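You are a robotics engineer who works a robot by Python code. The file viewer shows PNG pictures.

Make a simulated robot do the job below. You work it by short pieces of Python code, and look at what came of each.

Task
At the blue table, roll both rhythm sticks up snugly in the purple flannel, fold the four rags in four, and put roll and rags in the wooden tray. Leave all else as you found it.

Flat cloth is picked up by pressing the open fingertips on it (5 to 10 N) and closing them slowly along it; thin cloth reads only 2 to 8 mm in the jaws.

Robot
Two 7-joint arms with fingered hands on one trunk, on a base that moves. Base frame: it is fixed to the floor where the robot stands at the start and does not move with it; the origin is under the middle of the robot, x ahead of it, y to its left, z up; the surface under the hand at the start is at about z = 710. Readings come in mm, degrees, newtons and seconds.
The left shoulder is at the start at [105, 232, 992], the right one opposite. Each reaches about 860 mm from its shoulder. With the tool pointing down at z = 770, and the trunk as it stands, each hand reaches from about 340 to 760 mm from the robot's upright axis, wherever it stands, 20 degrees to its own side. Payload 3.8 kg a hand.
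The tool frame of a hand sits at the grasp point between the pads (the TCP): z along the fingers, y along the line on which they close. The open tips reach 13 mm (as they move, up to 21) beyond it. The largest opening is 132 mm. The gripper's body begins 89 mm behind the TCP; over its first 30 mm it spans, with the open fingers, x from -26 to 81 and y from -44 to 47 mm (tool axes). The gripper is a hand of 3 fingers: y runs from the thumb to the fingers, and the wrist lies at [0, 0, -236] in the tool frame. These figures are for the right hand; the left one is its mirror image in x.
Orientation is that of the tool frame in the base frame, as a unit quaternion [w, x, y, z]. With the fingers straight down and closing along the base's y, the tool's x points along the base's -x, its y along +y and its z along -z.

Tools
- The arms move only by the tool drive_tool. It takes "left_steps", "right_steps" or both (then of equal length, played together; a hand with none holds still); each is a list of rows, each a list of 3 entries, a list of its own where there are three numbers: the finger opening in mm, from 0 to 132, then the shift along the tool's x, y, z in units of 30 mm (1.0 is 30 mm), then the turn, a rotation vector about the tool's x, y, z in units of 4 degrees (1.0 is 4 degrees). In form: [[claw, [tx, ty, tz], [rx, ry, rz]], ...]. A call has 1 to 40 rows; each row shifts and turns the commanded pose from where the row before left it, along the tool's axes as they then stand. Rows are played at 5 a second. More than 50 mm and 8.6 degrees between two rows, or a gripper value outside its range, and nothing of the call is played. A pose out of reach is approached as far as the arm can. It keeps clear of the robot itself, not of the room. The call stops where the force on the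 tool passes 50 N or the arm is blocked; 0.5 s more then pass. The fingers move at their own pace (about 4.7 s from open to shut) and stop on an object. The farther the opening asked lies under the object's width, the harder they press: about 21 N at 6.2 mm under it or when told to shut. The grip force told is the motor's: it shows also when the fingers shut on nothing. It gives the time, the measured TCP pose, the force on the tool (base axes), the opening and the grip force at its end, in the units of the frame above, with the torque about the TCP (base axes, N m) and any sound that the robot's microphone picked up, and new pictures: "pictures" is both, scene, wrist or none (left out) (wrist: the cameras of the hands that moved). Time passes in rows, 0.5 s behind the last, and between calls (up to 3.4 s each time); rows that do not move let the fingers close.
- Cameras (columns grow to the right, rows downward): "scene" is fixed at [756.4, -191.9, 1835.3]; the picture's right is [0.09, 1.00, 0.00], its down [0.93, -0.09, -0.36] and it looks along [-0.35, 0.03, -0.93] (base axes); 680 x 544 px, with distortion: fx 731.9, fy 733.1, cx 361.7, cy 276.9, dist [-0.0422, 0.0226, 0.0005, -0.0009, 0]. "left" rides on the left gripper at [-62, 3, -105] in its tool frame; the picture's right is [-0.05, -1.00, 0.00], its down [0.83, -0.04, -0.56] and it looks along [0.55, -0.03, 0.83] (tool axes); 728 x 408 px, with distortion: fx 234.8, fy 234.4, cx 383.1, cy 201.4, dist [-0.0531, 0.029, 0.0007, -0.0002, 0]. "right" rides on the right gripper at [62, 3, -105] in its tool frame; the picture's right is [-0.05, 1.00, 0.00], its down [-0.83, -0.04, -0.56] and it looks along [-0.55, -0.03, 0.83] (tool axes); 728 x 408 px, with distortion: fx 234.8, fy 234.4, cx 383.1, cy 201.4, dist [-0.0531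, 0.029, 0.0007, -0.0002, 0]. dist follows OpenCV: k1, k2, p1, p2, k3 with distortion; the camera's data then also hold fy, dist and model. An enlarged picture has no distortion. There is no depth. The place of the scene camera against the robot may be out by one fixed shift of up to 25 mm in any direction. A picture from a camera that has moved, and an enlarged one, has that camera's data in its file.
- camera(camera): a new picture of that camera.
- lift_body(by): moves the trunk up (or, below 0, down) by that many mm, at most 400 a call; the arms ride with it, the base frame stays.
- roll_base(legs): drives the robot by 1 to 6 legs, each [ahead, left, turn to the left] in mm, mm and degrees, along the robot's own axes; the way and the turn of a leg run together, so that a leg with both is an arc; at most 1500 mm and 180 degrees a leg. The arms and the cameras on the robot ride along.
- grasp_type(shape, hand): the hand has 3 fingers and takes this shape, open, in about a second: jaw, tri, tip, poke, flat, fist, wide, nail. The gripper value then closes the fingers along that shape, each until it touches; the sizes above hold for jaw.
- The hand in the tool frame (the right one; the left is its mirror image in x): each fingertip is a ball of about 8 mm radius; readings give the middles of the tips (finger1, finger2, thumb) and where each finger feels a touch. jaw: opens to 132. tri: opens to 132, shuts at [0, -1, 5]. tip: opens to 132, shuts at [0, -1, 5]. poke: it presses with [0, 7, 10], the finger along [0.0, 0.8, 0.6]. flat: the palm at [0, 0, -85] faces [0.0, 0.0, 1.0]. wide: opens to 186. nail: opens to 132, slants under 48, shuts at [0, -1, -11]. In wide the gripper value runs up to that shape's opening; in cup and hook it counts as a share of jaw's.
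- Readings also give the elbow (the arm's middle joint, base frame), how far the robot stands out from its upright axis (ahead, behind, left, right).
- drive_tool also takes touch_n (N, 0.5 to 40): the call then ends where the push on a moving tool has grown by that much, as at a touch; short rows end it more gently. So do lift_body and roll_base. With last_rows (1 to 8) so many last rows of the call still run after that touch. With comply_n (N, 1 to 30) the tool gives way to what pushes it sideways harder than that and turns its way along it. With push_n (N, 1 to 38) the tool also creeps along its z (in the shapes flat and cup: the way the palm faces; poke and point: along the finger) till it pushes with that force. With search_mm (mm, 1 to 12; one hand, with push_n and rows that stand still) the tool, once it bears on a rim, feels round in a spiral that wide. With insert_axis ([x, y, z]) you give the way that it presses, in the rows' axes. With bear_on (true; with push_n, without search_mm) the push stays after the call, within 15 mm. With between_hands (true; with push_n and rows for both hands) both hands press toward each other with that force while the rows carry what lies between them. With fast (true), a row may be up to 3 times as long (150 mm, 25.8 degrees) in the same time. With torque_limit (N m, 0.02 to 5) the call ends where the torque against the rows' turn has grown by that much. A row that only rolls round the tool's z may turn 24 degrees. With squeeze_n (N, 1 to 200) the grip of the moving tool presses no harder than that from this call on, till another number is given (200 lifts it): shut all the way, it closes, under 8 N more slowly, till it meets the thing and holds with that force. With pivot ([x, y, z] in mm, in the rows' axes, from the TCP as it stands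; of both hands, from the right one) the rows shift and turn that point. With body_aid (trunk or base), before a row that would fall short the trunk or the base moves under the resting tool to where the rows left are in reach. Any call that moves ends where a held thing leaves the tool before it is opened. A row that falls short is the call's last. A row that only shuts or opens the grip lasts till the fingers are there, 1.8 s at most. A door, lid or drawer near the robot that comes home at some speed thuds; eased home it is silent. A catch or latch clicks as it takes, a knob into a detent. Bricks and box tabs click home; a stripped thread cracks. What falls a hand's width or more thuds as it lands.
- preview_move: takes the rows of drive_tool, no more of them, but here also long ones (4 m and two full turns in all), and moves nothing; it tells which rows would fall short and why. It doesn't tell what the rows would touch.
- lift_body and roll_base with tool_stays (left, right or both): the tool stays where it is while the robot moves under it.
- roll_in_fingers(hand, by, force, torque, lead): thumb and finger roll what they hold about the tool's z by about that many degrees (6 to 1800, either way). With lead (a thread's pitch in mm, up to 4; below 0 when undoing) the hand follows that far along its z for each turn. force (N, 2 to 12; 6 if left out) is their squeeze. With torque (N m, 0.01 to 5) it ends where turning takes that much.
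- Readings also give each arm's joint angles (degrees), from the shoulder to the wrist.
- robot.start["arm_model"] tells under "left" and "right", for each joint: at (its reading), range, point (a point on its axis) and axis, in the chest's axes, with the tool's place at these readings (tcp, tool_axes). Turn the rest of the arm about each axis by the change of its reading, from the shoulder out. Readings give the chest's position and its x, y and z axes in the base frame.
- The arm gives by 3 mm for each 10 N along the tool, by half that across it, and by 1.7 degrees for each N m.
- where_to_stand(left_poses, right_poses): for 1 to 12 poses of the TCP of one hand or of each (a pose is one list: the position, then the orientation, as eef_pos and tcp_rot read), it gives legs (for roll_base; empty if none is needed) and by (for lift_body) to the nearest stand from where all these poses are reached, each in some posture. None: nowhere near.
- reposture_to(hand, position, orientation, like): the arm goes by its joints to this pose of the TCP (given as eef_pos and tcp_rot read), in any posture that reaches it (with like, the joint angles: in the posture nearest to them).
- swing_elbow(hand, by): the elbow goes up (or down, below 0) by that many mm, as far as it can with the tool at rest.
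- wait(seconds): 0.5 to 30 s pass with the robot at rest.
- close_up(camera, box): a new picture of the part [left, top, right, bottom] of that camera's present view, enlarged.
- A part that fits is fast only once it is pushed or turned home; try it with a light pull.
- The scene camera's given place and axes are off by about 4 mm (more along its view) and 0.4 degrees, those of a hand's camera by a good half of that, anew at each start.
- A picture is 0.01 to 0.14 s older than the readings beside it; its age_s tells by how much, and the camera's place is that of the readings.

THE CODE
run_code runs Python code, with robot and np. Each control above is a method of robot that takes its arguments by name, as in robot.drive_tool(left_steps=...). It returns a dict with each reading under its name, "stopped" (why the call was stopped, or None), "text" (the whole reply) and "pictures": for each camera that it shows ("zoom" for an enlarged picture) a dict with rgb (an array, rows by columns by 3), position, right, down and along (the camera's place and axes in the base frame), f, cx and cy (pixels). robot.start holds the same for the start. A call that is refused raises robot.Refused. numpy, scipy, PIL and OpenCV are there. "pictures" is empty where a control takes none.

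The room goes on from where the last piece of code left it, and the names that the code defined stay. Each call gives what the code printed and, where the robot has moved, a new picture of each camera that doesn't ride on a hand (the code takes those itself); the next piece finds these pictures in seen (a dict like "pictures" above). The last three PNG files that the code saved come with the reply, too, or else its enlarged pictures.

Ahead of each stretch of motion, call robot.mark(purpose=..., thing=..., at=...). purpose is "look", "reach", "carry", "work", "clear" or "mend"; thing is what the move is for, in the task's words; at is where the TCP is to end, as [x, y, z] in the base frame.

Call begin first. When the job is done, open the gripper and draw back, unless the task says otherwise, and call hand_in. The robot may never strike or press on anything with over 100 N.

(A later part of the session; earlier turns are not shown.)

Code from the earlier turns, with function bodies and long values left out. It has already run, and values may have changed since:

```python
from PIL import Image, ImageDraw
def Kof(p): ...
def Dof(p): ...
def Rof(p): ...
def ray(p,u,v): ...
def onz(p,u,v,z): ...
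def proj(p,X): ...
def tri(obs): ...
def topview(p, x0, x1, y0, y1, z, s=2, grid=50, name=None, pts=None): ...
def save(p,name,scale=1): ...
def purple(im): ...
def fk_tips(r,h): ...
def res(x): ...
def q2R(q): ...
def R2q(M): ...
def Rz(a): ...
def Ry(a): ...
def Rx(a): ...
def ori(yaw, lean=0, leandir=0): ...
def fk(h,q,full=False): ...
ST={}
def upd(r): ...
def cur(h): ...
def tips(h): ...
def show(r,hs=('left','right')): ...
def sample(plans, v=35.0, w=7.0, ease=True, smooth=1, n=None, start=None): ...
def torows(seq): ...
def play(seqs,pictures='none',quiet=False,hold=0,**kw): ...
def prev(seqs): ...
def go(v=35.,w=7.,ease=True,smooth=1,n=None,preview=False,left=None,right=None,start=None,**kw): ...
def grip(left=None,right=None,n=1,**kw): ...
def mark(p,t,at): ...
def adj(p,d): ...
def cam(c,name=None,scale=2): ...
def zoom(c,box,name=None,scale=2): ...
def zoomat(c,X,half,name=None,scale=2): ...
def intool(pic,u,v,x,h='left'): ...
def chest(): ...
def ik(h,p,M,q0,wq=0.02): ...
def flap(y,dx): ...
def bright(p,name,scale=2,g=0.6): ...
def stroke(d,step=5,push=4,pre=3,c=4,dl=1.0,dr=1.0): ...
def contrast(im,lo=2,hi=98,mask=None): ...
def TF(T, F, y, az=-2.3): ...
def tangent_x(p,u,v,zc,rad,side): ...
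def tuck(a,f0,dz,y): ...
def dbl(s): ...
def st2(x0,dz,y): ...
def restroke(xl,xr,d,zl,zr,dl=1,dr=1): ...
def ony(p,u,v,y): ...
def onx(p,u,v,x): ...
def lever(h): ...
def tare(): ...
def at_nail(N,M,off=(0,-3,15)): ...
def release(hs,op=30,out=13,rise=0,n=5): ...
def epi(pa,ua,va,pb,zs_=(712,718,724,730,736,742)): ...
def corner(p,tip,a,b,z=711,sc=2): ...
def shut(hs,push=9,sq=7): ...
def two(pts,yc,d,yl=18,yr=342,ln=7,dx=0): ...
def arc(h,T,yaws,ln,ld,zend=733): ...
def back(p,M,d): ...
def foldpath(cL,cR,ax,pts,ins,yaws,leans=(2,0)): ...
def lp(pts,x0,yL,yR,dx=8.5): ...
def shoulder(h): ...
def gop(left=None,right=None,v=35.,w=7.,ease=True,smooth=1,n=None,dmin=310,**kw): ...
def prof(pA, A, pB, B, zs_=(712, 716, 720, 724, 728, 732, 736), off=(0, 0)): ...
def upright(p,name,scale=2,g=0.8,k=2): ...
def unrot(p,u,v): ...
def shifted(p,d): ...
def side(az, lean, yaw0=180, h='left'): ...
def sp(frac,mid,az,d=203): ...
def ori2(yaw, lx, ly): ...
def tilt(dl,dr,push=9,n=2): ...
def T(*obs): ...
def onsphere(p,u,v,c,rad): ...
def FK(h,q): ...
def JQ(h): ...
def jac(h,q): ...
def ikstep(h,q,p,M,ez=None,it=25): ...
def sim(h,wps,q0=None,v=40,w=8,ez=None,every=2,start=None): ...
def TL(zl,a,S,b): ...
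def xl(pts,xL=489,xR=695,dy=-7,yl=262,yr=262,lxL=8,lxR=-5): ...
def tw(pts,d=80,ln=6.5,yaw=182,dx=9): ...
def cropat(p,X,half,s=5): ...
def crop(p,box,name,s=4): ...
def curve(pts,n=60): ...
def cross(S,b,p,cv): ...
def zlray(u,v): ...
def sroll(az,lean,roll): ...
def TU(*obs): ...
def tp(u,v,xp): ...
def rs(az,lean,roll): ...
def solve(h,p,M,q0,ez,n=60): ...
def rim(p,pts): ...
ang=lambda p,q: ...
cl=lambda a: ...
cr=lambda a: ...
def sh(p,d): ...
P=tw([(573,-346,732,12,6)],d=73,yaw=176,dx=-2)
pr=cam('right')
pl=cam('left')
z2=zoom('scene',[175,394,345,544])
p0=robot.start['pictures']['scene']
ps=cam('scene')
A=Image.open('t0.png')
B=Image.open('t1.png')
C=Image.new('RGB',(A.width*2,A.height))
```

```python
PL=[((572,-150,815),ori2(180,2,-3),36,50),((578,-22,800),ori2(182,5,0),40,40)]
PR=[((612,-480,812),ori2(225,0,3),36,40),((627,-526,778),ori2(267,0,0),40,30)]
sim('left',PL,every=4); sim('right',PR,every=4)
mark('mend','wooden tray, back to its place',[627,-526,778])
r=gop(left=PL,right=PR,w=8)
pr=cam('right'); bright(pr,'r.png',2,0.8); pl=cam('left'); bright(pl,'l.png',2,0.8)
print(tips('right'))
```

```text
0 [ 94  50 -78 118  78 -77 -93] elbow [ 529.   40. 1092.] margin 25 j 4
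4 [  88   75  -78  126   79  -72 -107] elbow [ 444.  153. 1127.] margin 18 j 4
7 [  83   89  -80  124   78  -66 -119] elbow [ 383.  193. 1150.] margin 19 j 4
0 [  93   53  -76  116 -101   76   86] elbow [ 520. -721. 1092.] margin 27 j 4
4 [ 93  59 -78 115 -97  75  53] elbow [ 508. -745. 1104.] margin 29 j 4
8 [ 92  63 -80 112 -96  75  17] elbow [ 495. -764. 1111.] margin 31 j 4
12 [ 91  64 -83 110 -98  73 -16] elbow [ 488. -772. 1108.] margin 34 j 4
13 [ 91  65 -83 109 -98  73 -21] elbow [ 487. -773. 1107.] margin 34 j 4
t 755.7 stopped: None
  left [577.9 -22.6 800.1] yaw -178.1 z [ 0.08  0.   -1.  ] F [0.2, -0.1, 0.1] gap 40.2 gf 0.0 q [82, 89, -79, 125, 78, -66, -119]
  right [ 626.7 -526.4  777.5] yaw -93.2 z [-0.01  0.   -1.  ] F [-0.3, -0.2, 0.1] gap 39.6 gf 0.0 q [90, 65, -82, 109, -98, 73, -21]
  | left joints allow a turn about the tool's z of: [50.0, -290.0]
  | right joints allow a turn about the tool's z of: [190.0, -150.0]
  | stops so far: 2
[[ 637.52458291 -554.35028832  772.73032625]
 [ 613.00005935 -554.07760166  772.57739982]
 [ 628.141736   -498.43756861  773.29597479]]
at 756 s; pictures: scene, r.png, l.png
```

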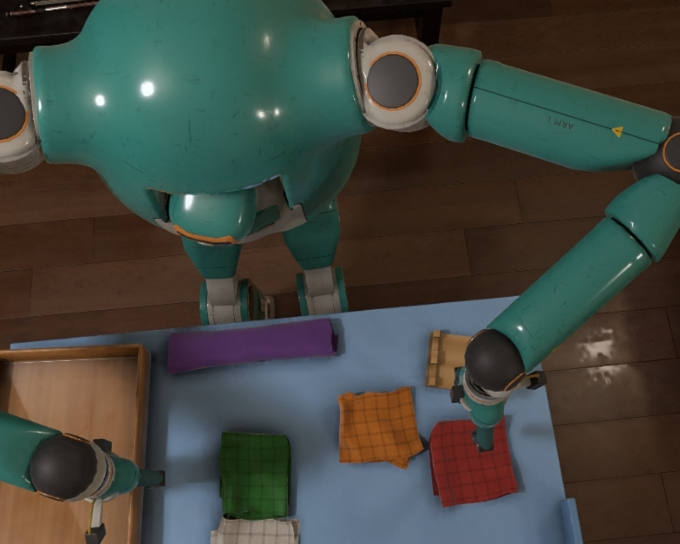

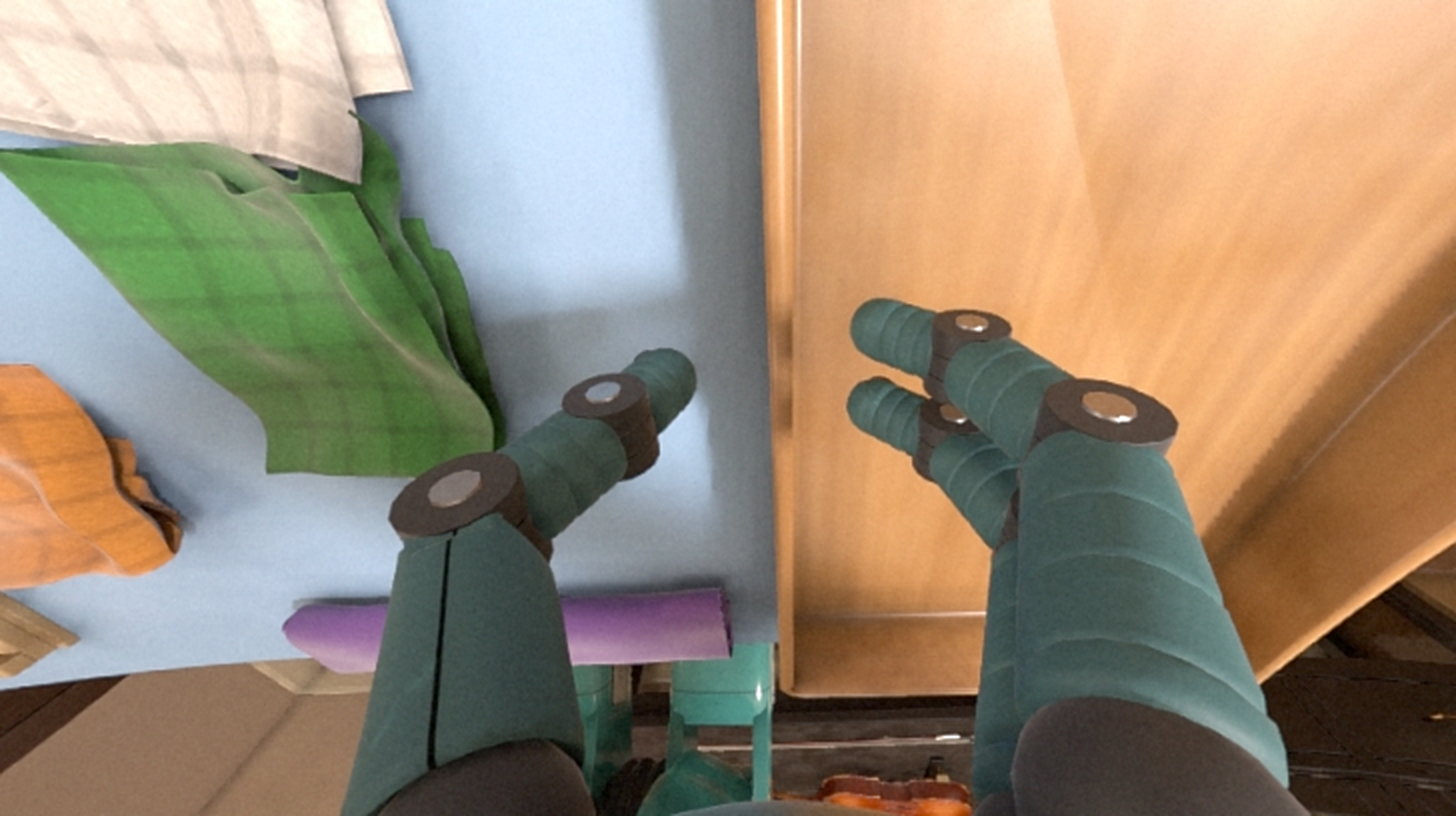

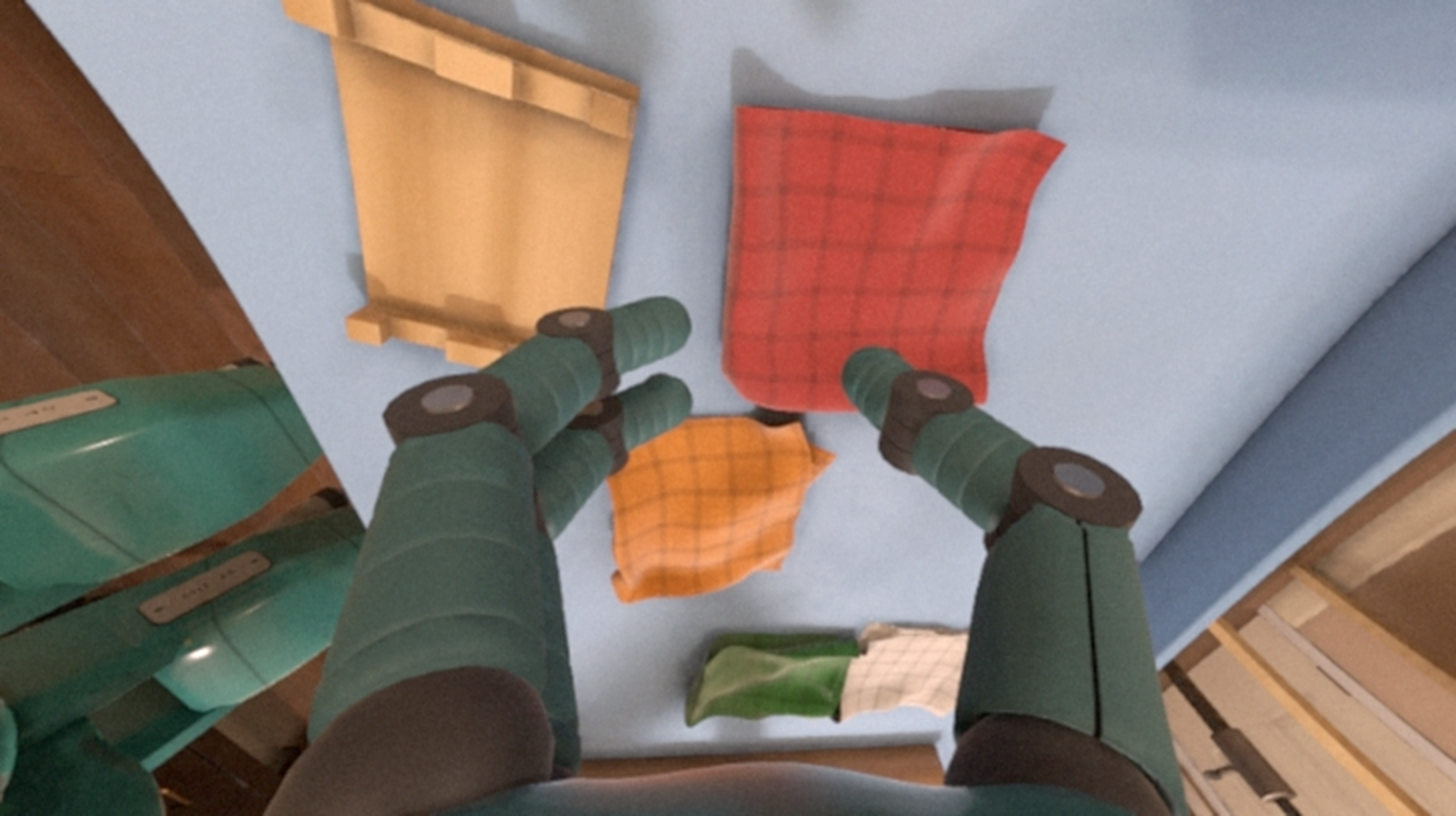

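```python
mark('mend','wooden tray, back to its place',[612,-502,748])
r=gop(right=[((627,-528,748),ori2(267,0,0),24,15)])
r=grip(None,0,n=2,squeeze_n=15)
r=gop(right=[((612,-502,748),ori2(270,0,0),0,8)],touch_n=15)
ps=cam('scene')
topview(ps,360,740,-700,-440,755,3,20,'t1.png')
pr=cam('right'); bright(pr,'r.png',2,0.8)
```

```text
t 756.8 stopped: None
  right [ 627.5 -528.1  748. ] yaw -93.1 z [ 0. -0. -1.] F [-0.2, -0.4, 0.4] gap 23.0 gf 0.0 q [88, 63, -84, 107, -101, 70, -20]
  | right joints allow a turn about the tool's z of: [210.0, -150.0]
  | stops so far: 2
t 759.0 stopped: None
  right [ 627.1 -527.5  747.4] yaw -93.2 z [ 0. -0. -1.] F [-0.2, -0.5, 0.3] gap 3.6 gf 15.5 q [88, 63, -84, 107, -101, 70, -20]
  | left_mean force: [0.23, -0.14, 0.13]
  | right_mean force: [-0.22, -0.94, 0.49]
  | right_touch: [[12.2, 4.2, 5.5], [-10.2, 4.1, 5.1], [-0.3, -3.5, 4.0]]
  | right joints allow a turn about the tool's z of: [210.0, -150.0]
  | stops so far: 2
t 760.7 stopped: None
  right [ 611.8 -501.8  748.3] yaw -89.8 z [ 0.  0. -1.] F [0.0, -0.4, 0.4] gap 3.6 gf 15.3 q [89, 60, -84, 110, -103, 71, -18]
  | right_touch: [[11.7, 3.5, 5.4], [-10.9, 4.3, 4.6], [0.6, -3.8, 4.6]]
  | right joints allow a turn about the tool's z of: [190.0, -150.0]
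  | stops so far: 2
at 761 s; pictures: scene, t1.png, r.png
```

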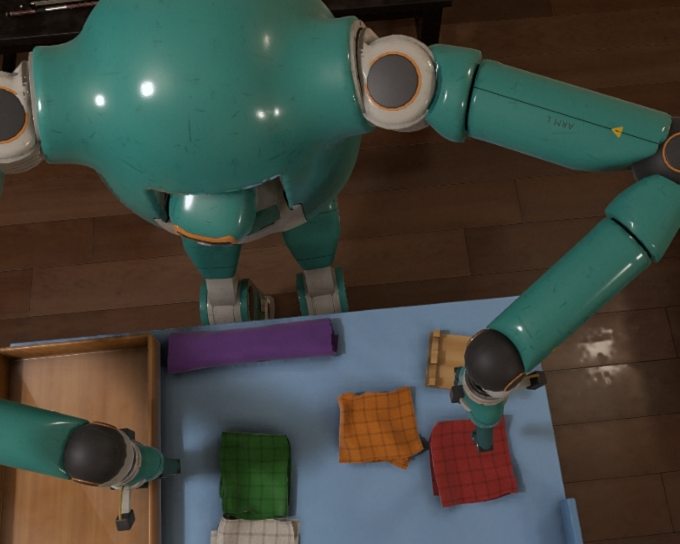

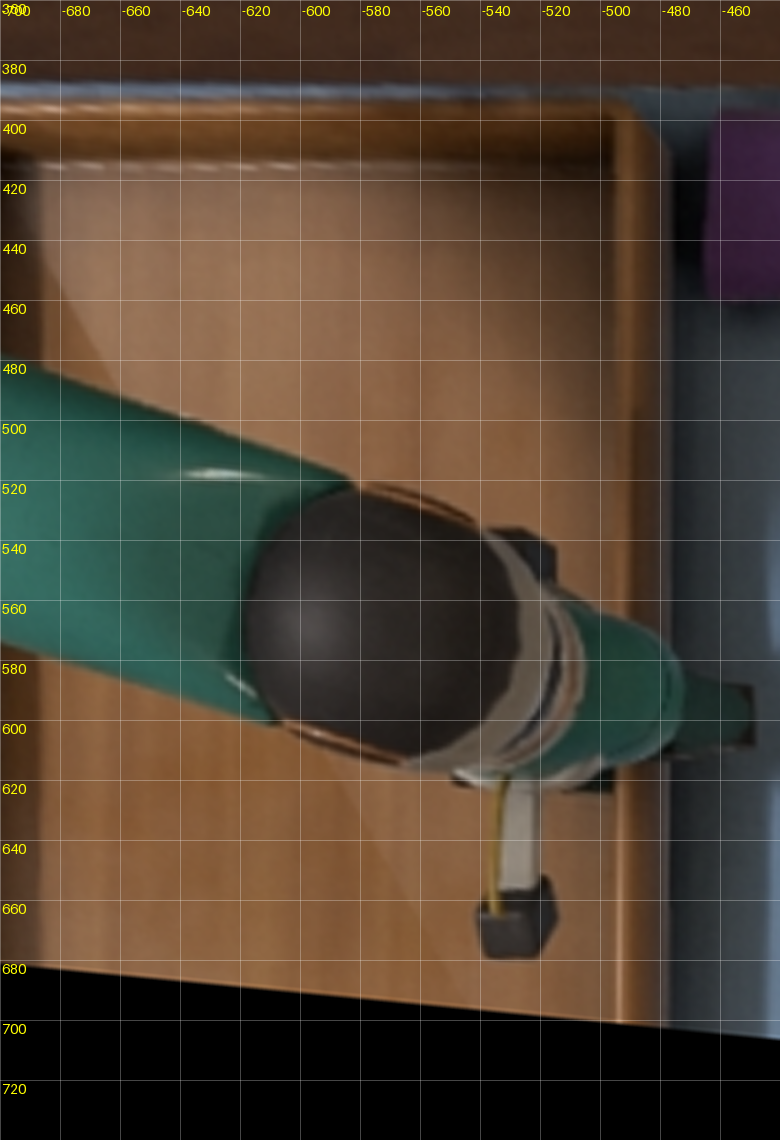

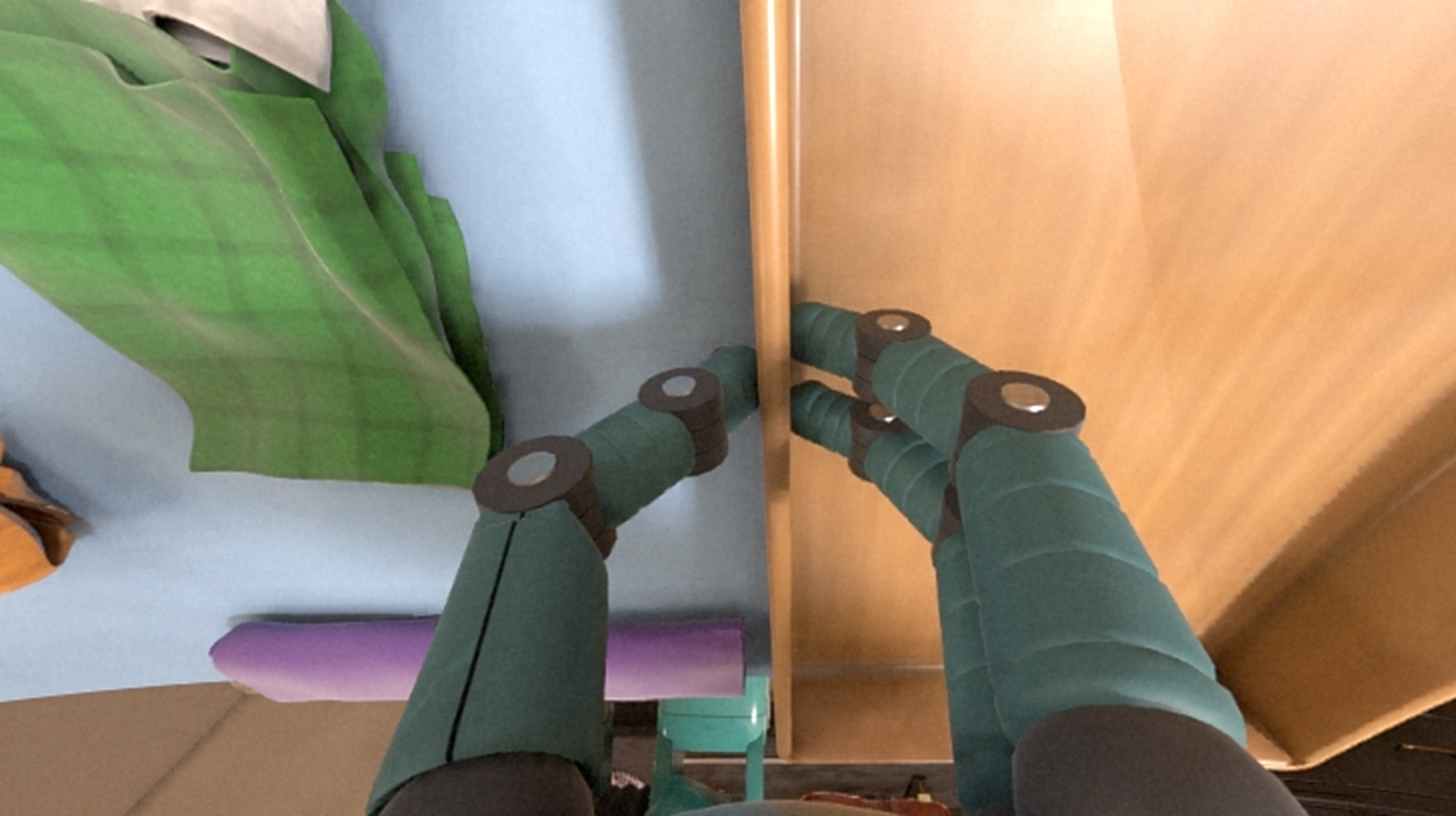

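```python
for z in (715,717.5,720):
    print('floor',z,[onz(pr,u/2,v/2,z).round() for u,v in [(1205,640),(1456,440),(797,100),(800,667),(940,667)]])
for z in (750,755,760,765,770):
    print('rim',z,[onz(pr,u/2,v/2,z).round() for u,v in [(1300,762),(1456,686),(790,755),(940,757),(790,100),(745,100)]])
ps=cam('scene'); print(ps['position'])
zs=zoom('scene',[0,320,170,456]); bright(zs,'zs.png',2,0.6)
zz=zoom('right',[560,180,728,400]); bright(zz,'zz.png',2,0.7)
```

```text
floor 715 [array([ 416., -732.,  715.]), array([ 555., -750.,  715.]), array([ 673., -512.,  715.]), array([ 400., -511.,  715.]), array([ 395., -592.,  715.])]
floor 717.5 [array([ 421., -728.,  718.]), array([ 557., -746.,  718.]), array([ 673., -512.,  718.]), array([ 405., -511.,  718.]), array([ 400., -590.,  718.])]
floor 720 [array([ 425., -724.,  720.]), array([ 559., -741.,  720.]), array([ 673., -512.,  720.]), array([ 410., -511.,  720.]), array([ 405., -589.,  720.])]
rim 750 [array([ 365., -773.,  750.]), array([ 453., -778.,  750.]), array([ 375., -503.,  750.]), array([ 367., -586.,  750.]), array([ 673., -509.,  750.]), array([ 674., -501.,  750.])]
rim 755 [array([ 380., -760.,  755.]), array([ 464., -765.,  755.]), array([ 390., -504.,  755.]), array([ 382., -582.,  755.]), array([ 673., -509.,  755.]), array([ 674., -501.,  755.])]
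rim 760 [array([ 395., -746.,  760.]), array([ 475., -751.,  760.]), array([ 404., -504.,  760.]), array([ 397., -578.,  760.]), array([ 673., -509.,  760.]), array([ 674., -501.,  760.])]
rim 765 [array([ 410., -733.,  765.]), array([ 486., -738.,  765.]), array([ 419., -504.,  765.]), array([ 413., -574.,  765.]), array([ 673., -509.,  765.]), array([ 674., -501.,  765.])]
rim 770 [array([ 425., -720.,  770.]), array([ 496., -724.,  770.]), array([ 434., -504.,  770.]), array([ 428., -570.,  770.]), array([ 673., -508.,  770.]), array([ 674., -502.,  770.])]
[ 747.52266714 -193.0605856  1835.80163227]
at 761 s; pictures: zs.png, zz.png
```

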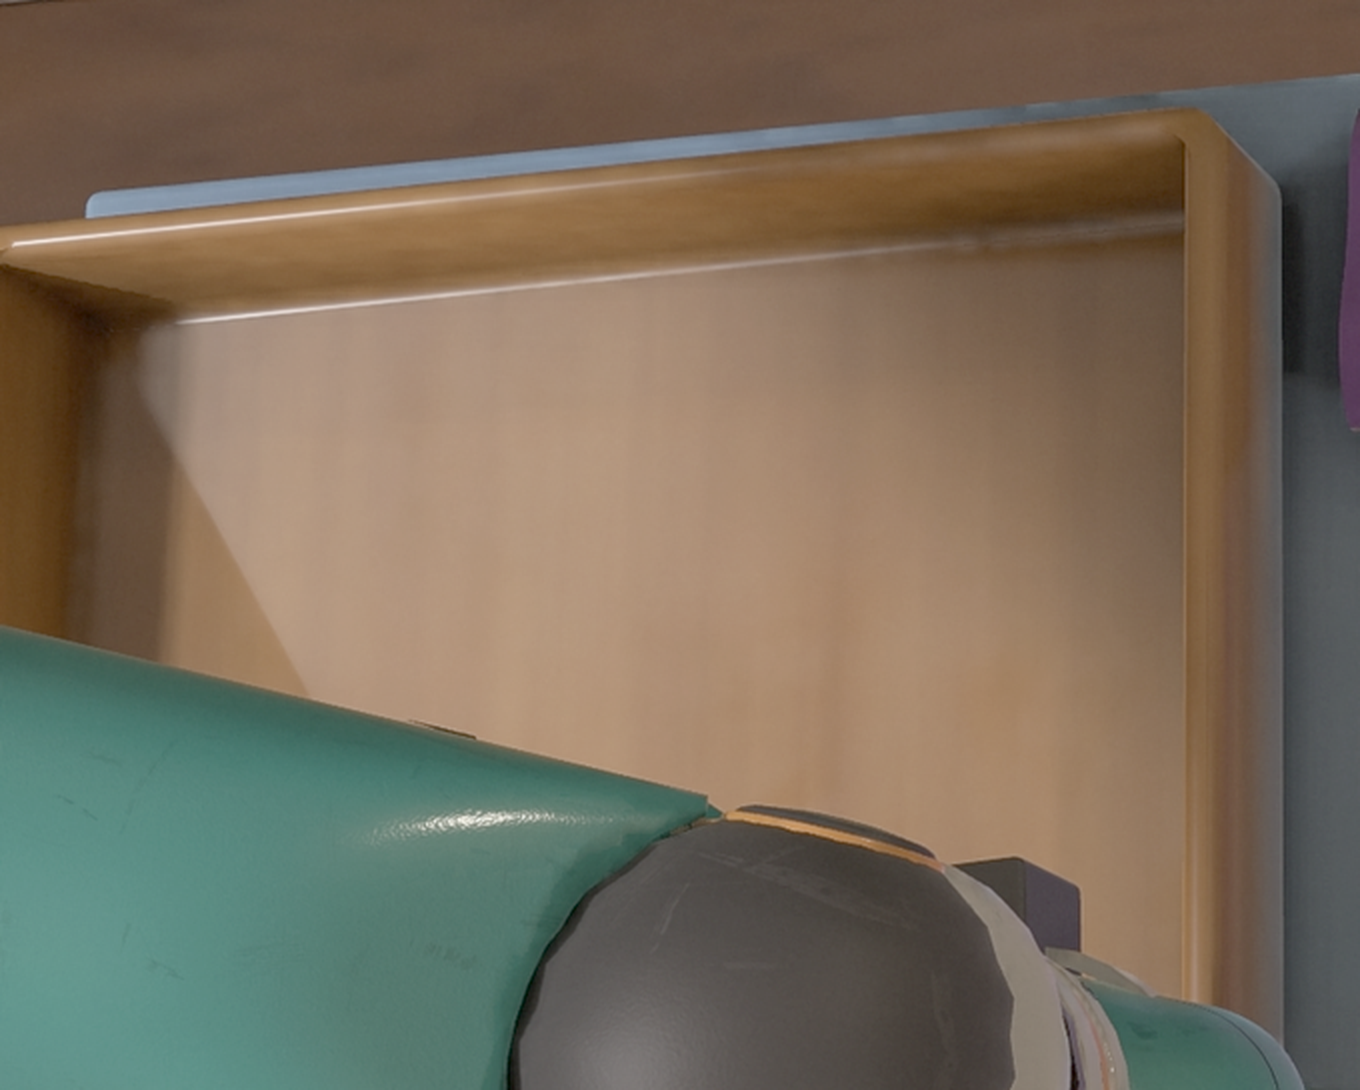

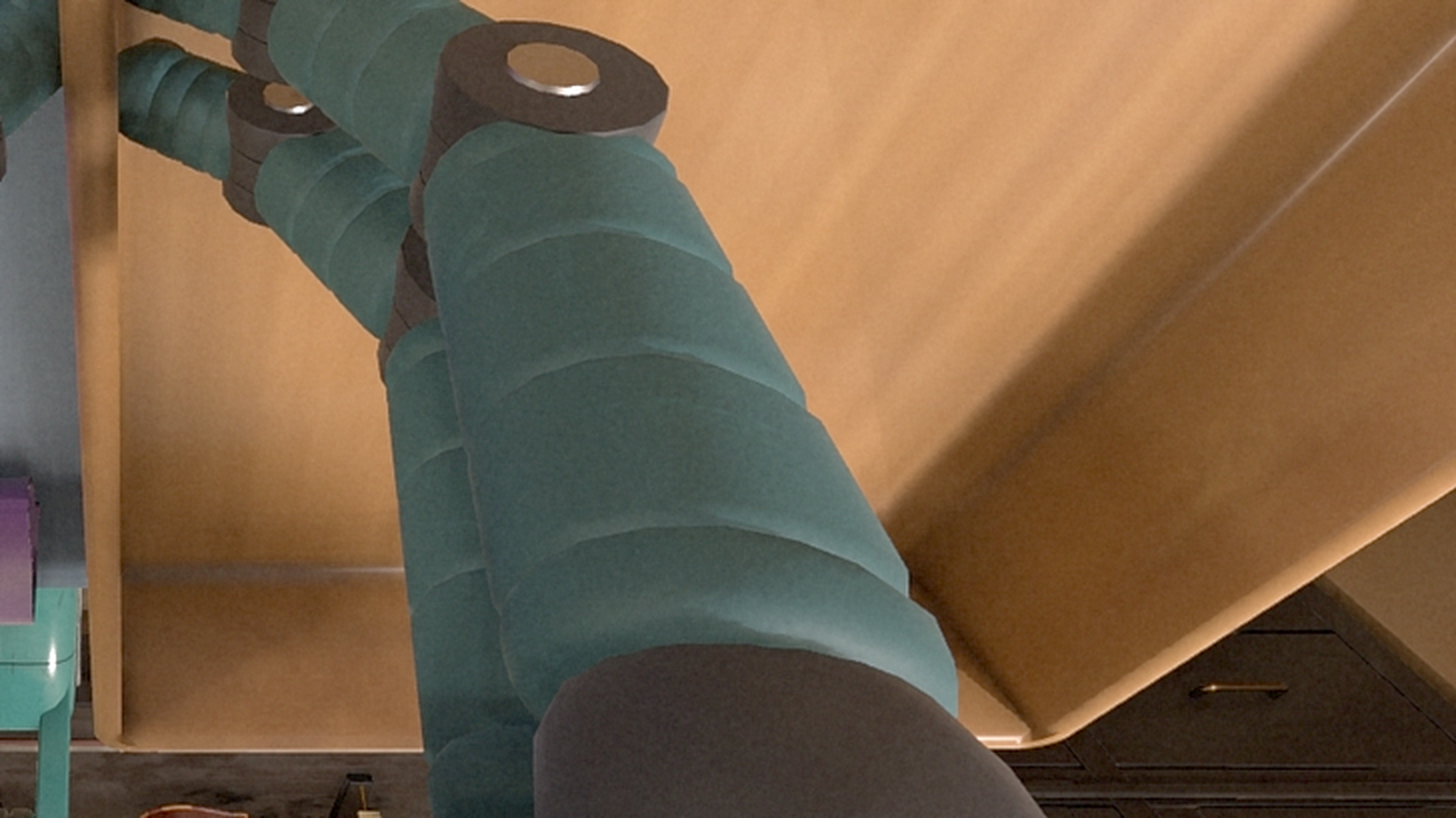

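```python
def pv(h,wps,**k):
    try:
        r=go(**{h:wps},preview=True,**k)
    except Exception as e: print('ERR',e)
wl=[((585,-22,880),ori2(180,5,0),0,50),((590,-300,890),ori2(180,15,-5),0,50),((590,-556,880),ori2(180,25,-8),0,50),((560,-556,822),ori2(180,28,-8),0,50),((500,-556,795),ori2(180,22,-8),0,50),((435,-556,740),ori2(180,5,-8),0,50)]
sim('left',wl,every=3)
import inspect
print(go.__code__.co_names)
s=sample({'left':wl},50,8,False,1,None)['left']; print(len(s))
pv('left',wl,v=60)
print(ST.get('chest_pos'), [k for k in ST.keys()])
```

```text
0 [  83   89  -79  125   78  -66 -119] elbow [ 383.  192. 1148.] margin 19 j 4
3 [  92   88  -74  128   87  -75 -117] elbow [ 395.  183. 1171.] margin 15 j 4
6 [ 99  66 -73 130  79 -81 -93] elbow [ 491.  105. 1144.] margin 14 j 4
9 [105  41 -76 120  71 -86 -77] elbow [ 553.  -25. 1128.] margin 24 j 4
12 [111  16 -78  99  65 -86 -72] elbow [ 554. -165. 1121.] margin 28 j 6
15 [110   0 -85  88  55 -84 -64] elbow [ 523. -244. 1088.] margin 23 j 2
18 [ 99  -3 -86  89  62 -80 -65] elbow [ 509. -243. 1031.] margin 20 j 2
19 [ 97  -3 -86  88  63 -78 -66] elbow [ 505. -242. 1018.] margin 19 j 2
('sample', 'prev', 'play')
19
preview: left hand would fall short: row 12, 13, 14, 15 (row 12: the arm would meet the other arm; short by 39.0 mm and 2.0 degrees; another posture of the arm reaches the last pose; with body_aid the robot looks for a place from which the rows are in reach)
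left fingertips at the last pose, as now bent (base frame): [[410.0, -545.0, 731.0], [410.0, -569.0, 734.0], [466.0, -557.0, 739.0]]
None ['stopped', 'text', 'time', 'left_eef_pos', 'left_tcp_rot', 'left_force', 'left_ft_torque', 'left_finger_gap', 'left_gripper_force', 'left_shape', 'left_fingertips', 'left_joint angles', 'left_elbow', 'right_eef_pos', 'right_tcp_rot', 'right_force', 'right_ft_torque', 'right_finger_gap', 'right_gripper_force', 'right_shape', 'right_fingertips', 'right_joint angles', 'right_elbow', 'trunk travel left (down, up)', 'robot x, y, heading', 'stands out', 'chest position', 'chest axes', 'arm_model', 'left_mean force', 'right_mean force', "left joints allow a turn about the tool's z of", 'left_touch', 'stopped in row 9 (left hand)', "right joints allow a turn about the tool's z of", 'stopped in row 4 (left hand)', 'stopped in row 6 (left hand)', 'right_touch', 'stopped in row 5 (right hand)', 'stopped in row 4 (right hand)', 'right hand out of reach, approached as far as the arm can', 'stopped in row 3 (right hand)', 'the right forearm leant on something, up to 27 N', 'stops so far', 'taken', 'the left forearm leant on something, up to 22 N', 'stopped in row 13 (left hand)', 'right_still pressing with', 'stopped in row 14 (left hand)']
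at 761 s; pictures: scene
```

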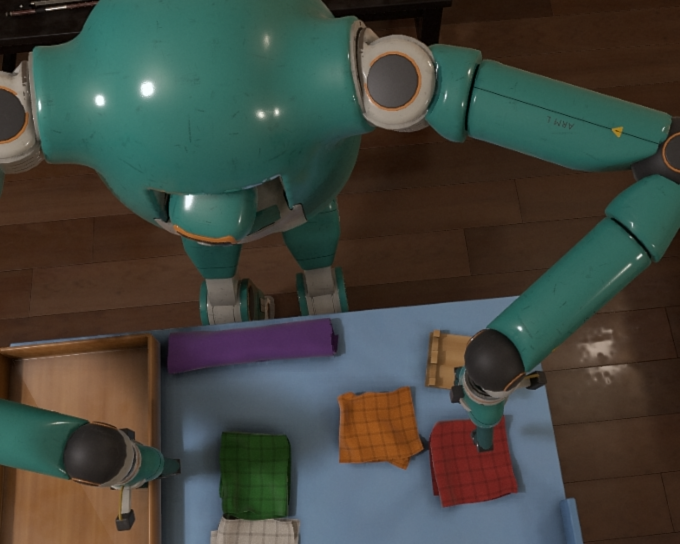

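```python
zo=zoom('scene',[325,375,445,480]); bright(zo,'zo.png',2,0.7)
for u,v in [(340,397),(375,392),(412,390),(340,462),(420,452)]: print(onz(ps,u,v,722).round())
PR=[((612,-502,775),ori2(270,0,0),24,20),((590,-440,815),ori2(240,2,3),30,45),((550,-300,815),ori2(205,5,5),36,50),((520,-165,795),ori2(182,5,6),40,40)]
sim('right',PR,every=3)
pv('right',PR)
```

```text
[ 516. -209.  722.]
[ 514. -155.  722.]
[517. -98. 722.]
[ 613. -218.  722.]
[611. -98. 722.]
0 [  89   60  -85  110 -103   71  -18] elbow [ 497. -759. 1086.] margin 34 j 4
3 [  92   61  -82  114 -100   75   -6] elbow [ 500. -757. 1102.] margin 30 j 4
6 [  94   55  -79  118 -101   78   28] elbow [ 519. -727. 1100.] margin 26 j 4
9 [  96   40  -78  116 -106   81   64] elbow [ 548. -649. 1079.] margin 28 j 4
12 [  98   20  -77  103 -110   84   92] elbow [ 552. -542. 1052.] margin 30 j 6
14 [  98   10  -77   93 -112   84  101] elbow [ 539. -486. 1042.] margin 30 j 6
preview: every row is in reach
right fingertips at the last pose, as now bent (base frame): [[511.0, -178.0, 789.0], [511.0, -154.0, 791.0], [529.0, -165.0, 792.0]]
at 761 s; pictures: scene, zo.png
```

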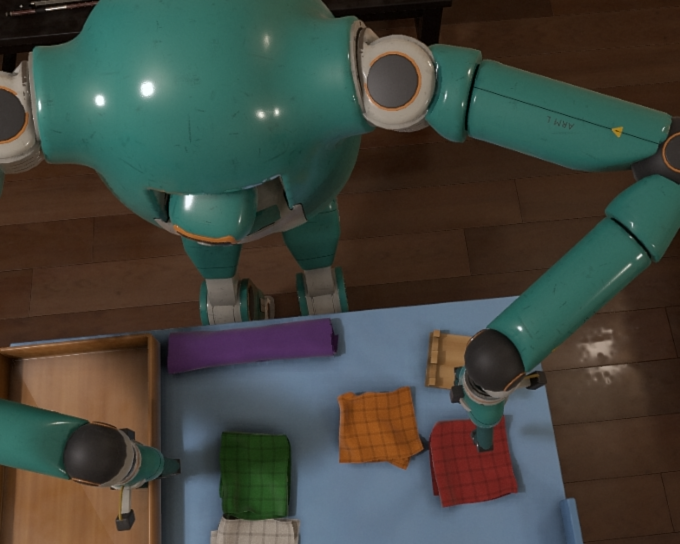

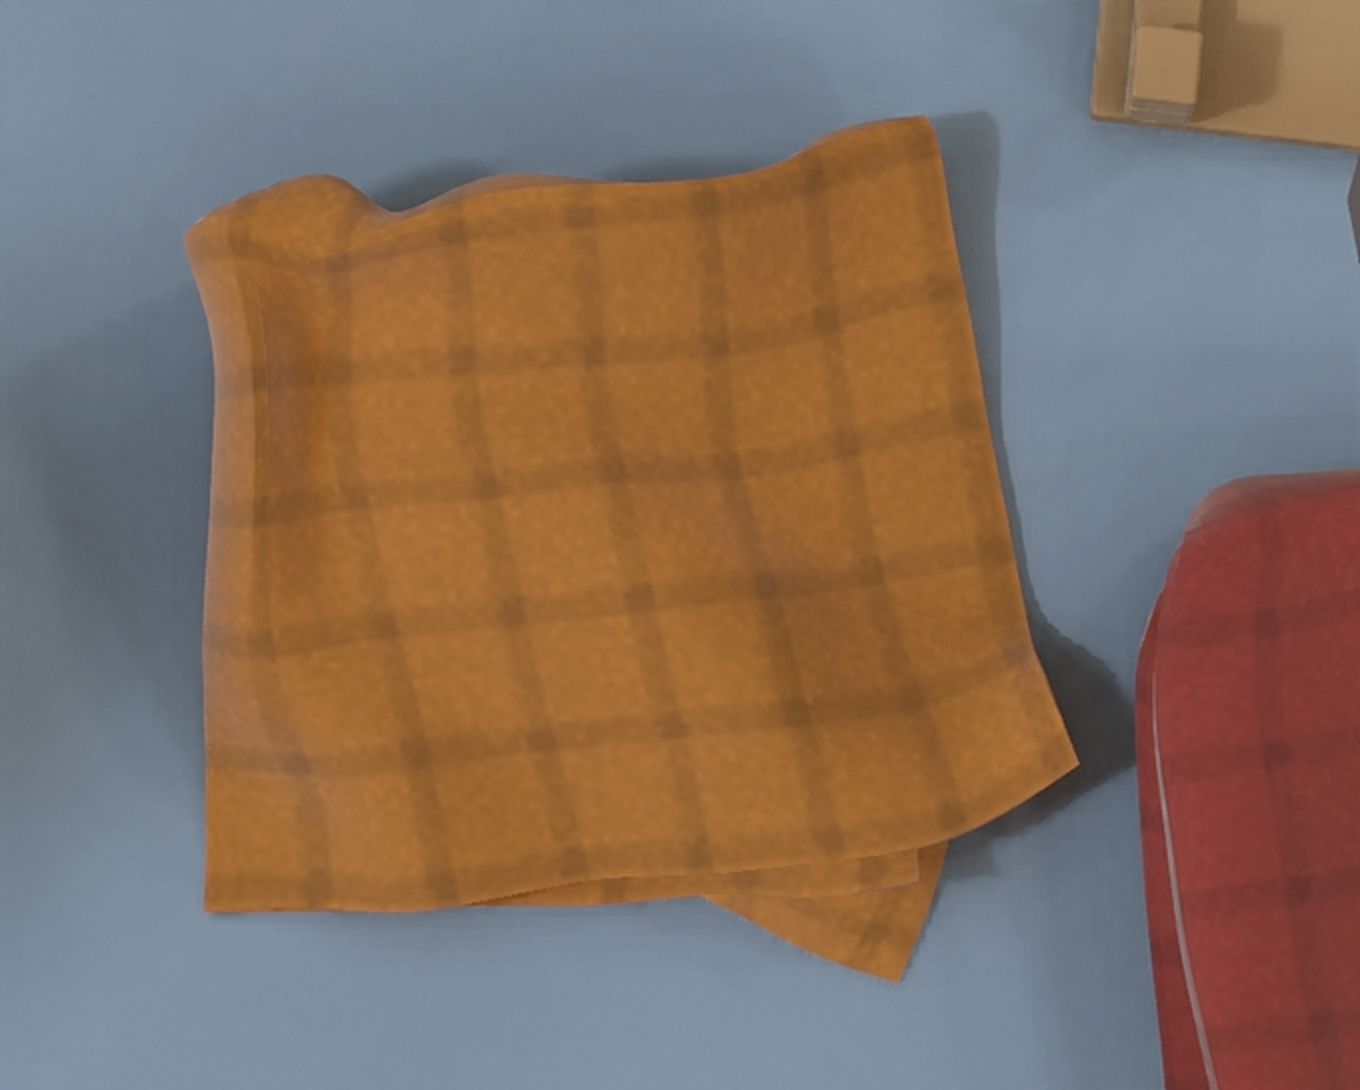

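```python
mark('clear','wooden tray',[612,-502,775])
r=grip(None,22,n=1)
mark('reach','orange rag',[520,-165,795])
r=gop(right=PR,w=8)
pr=cam('right'); bright(pr,'r.png',2,0.8)
z1=zoom('right',[280,90,460,230]); bright(z1,'z1.png',2,0.7)
zl=zoom('left',[280,30,500,230]); bright(zl,'zl.png',2,0.7)
```

```text
t 762.3 stopped: None
  right [ 611.7 -502.3  749.1] yaw -89.8 z [ 0.  0. -1.] F [-0.1, 0.0, 0.6] gap 20.6 gf 0.0 q [89, 60, -84, 110, -102, 71, -18]
  | left_mean force: [0.26, -0.16, 0.09]
  | right_mean force: [-0.11, -0.1, -0.29]
  | right joints allow a turn about the tool's z of: [190.0, -150.0]
  | stops so far: 2
t 765.6 stopped: None
  right [ 519.6 -165.1  795.3] yaw -178.2 z [ 0.08  0.1  -0.99] F [-0.4, -0.5, 0.3] gap 38.2 gf 0.1 q [98, 10, -77, 93, -112, 85, 101]
  | right joints allow a turn about the tool's z of: [100.0, -270.0]
  | stops so far: 2
at 766 s; pictures: scene, r.png, z1.png, zl.png
```

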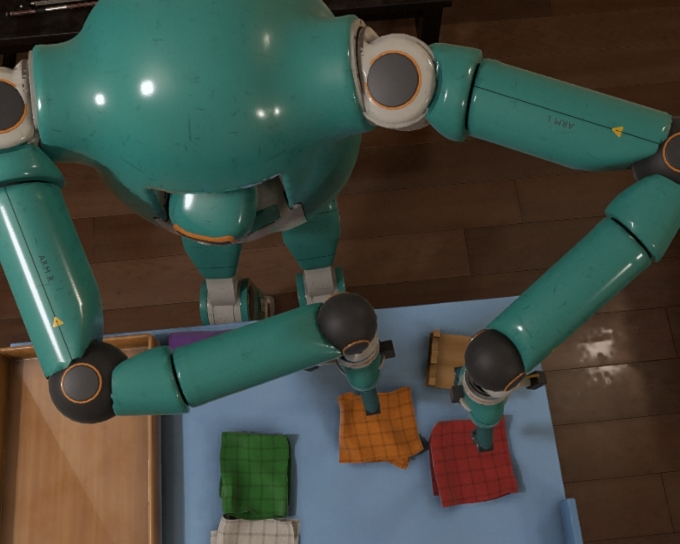

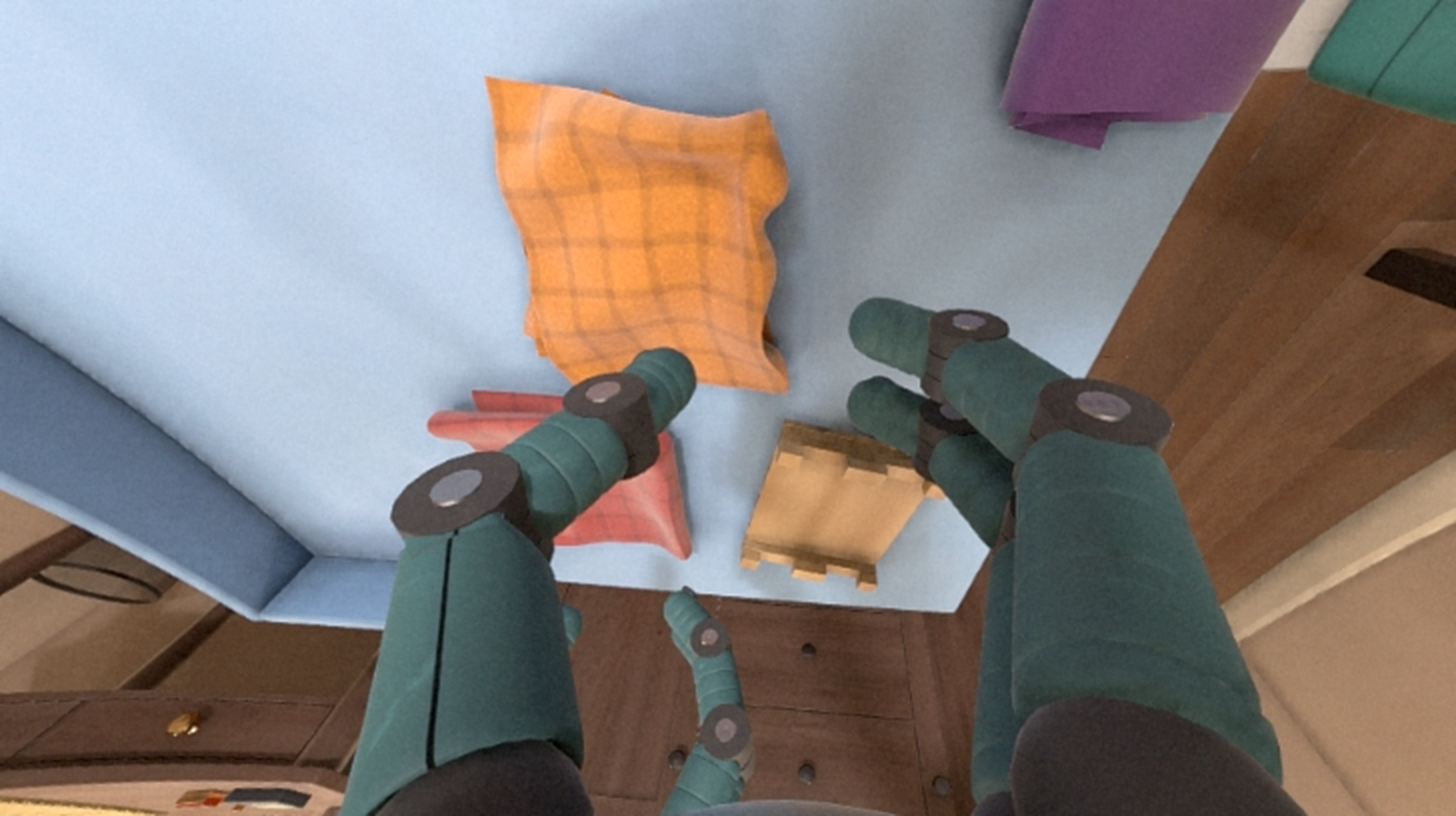

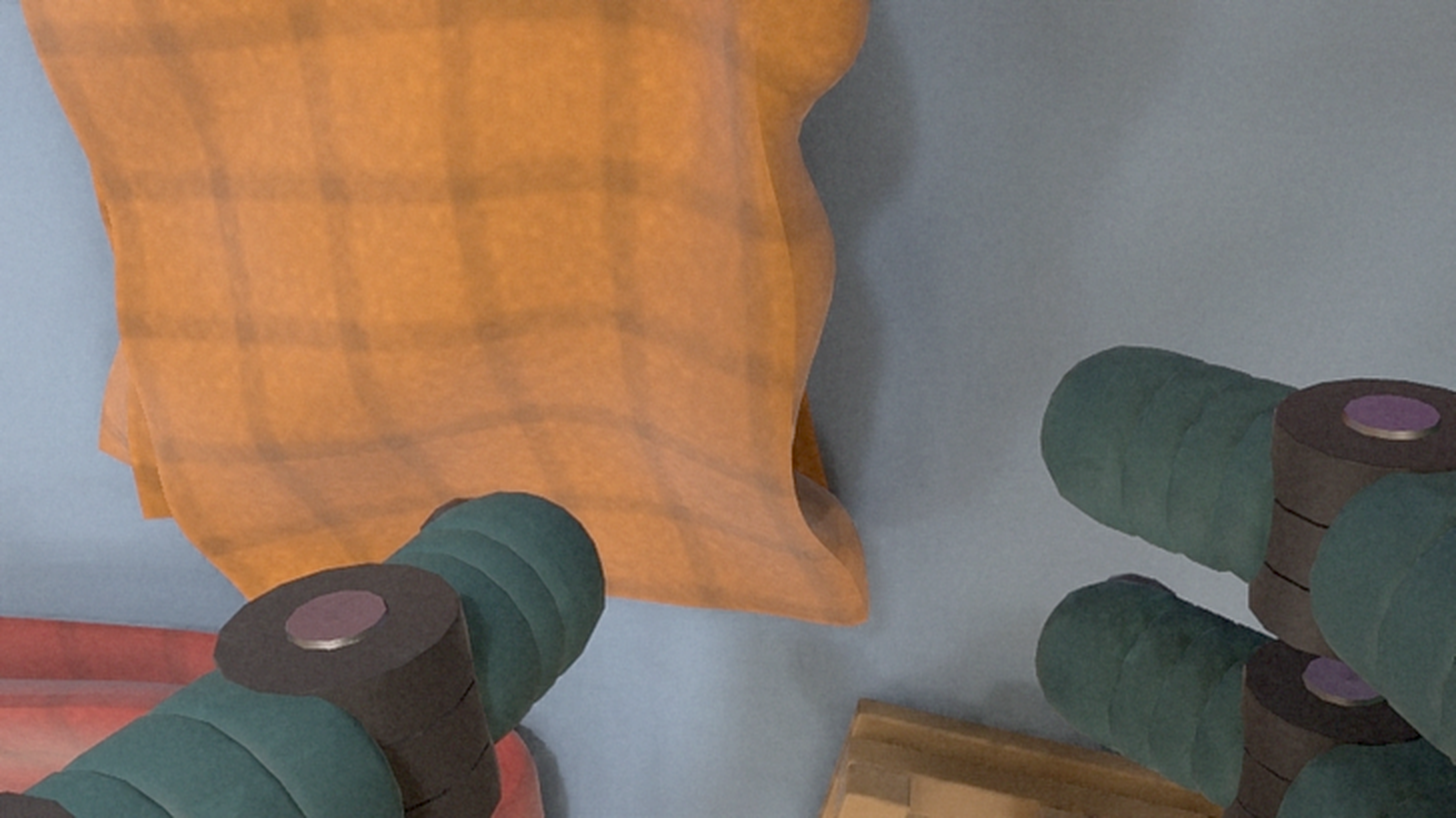

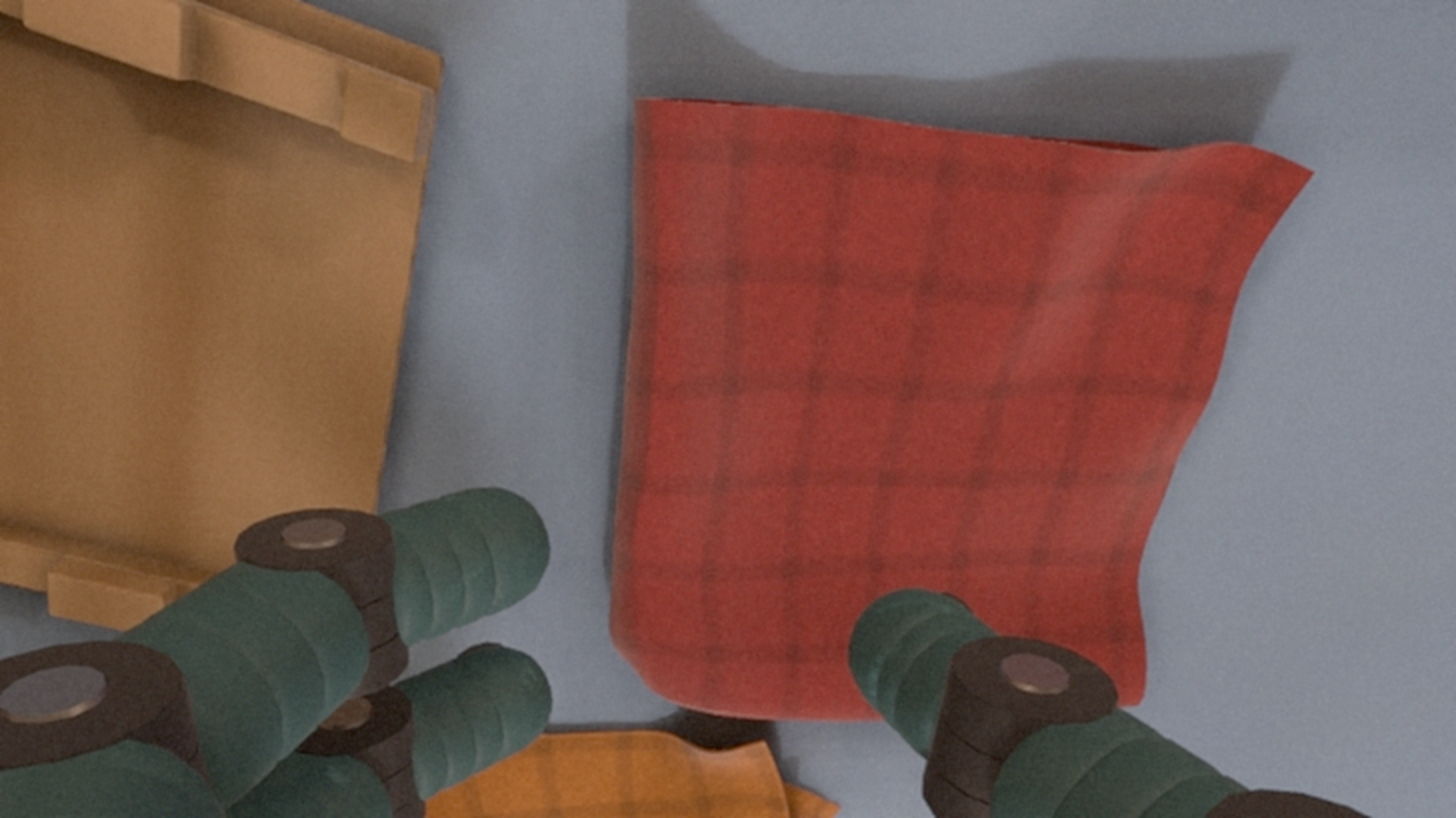

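```python
zs=zoom('scene',[420,405,530,515]); bright(zs,'zs.png',2,0.6)
pl=cam('left')
topview(pr,480,660,-240,-70,725,5,10,'tv.png')
z3=zoom('right',[200,170,380,300]); bright(z3,'z3.png',2,0.7)
# orange: grid crossings
for a,b in [((585,215),(745,330)),((460,240),(735,205)),((595,350),(630,325)),((925,118),(860,620)),((480,365),(625,185))]:
    print(T((zo,*a),(z1,*b)))
```

```text
(array([ 527.7, -157.8,  737.6]), [5.5, 5.5])
(array([ 528.8, -176. ,  741.4]), [4.1, 4.1])
(array([ 544.9, -157.5,  733.8]), [3.4, 3.4])
(array([ 514.6, -103.4,  724. ]), [3.5, 3.5])
(array([ 544.5, -174.6,  731.1]), [3.4, 3.4])
at 766 s; pictures: zs.png, tv.png, z3.png
```

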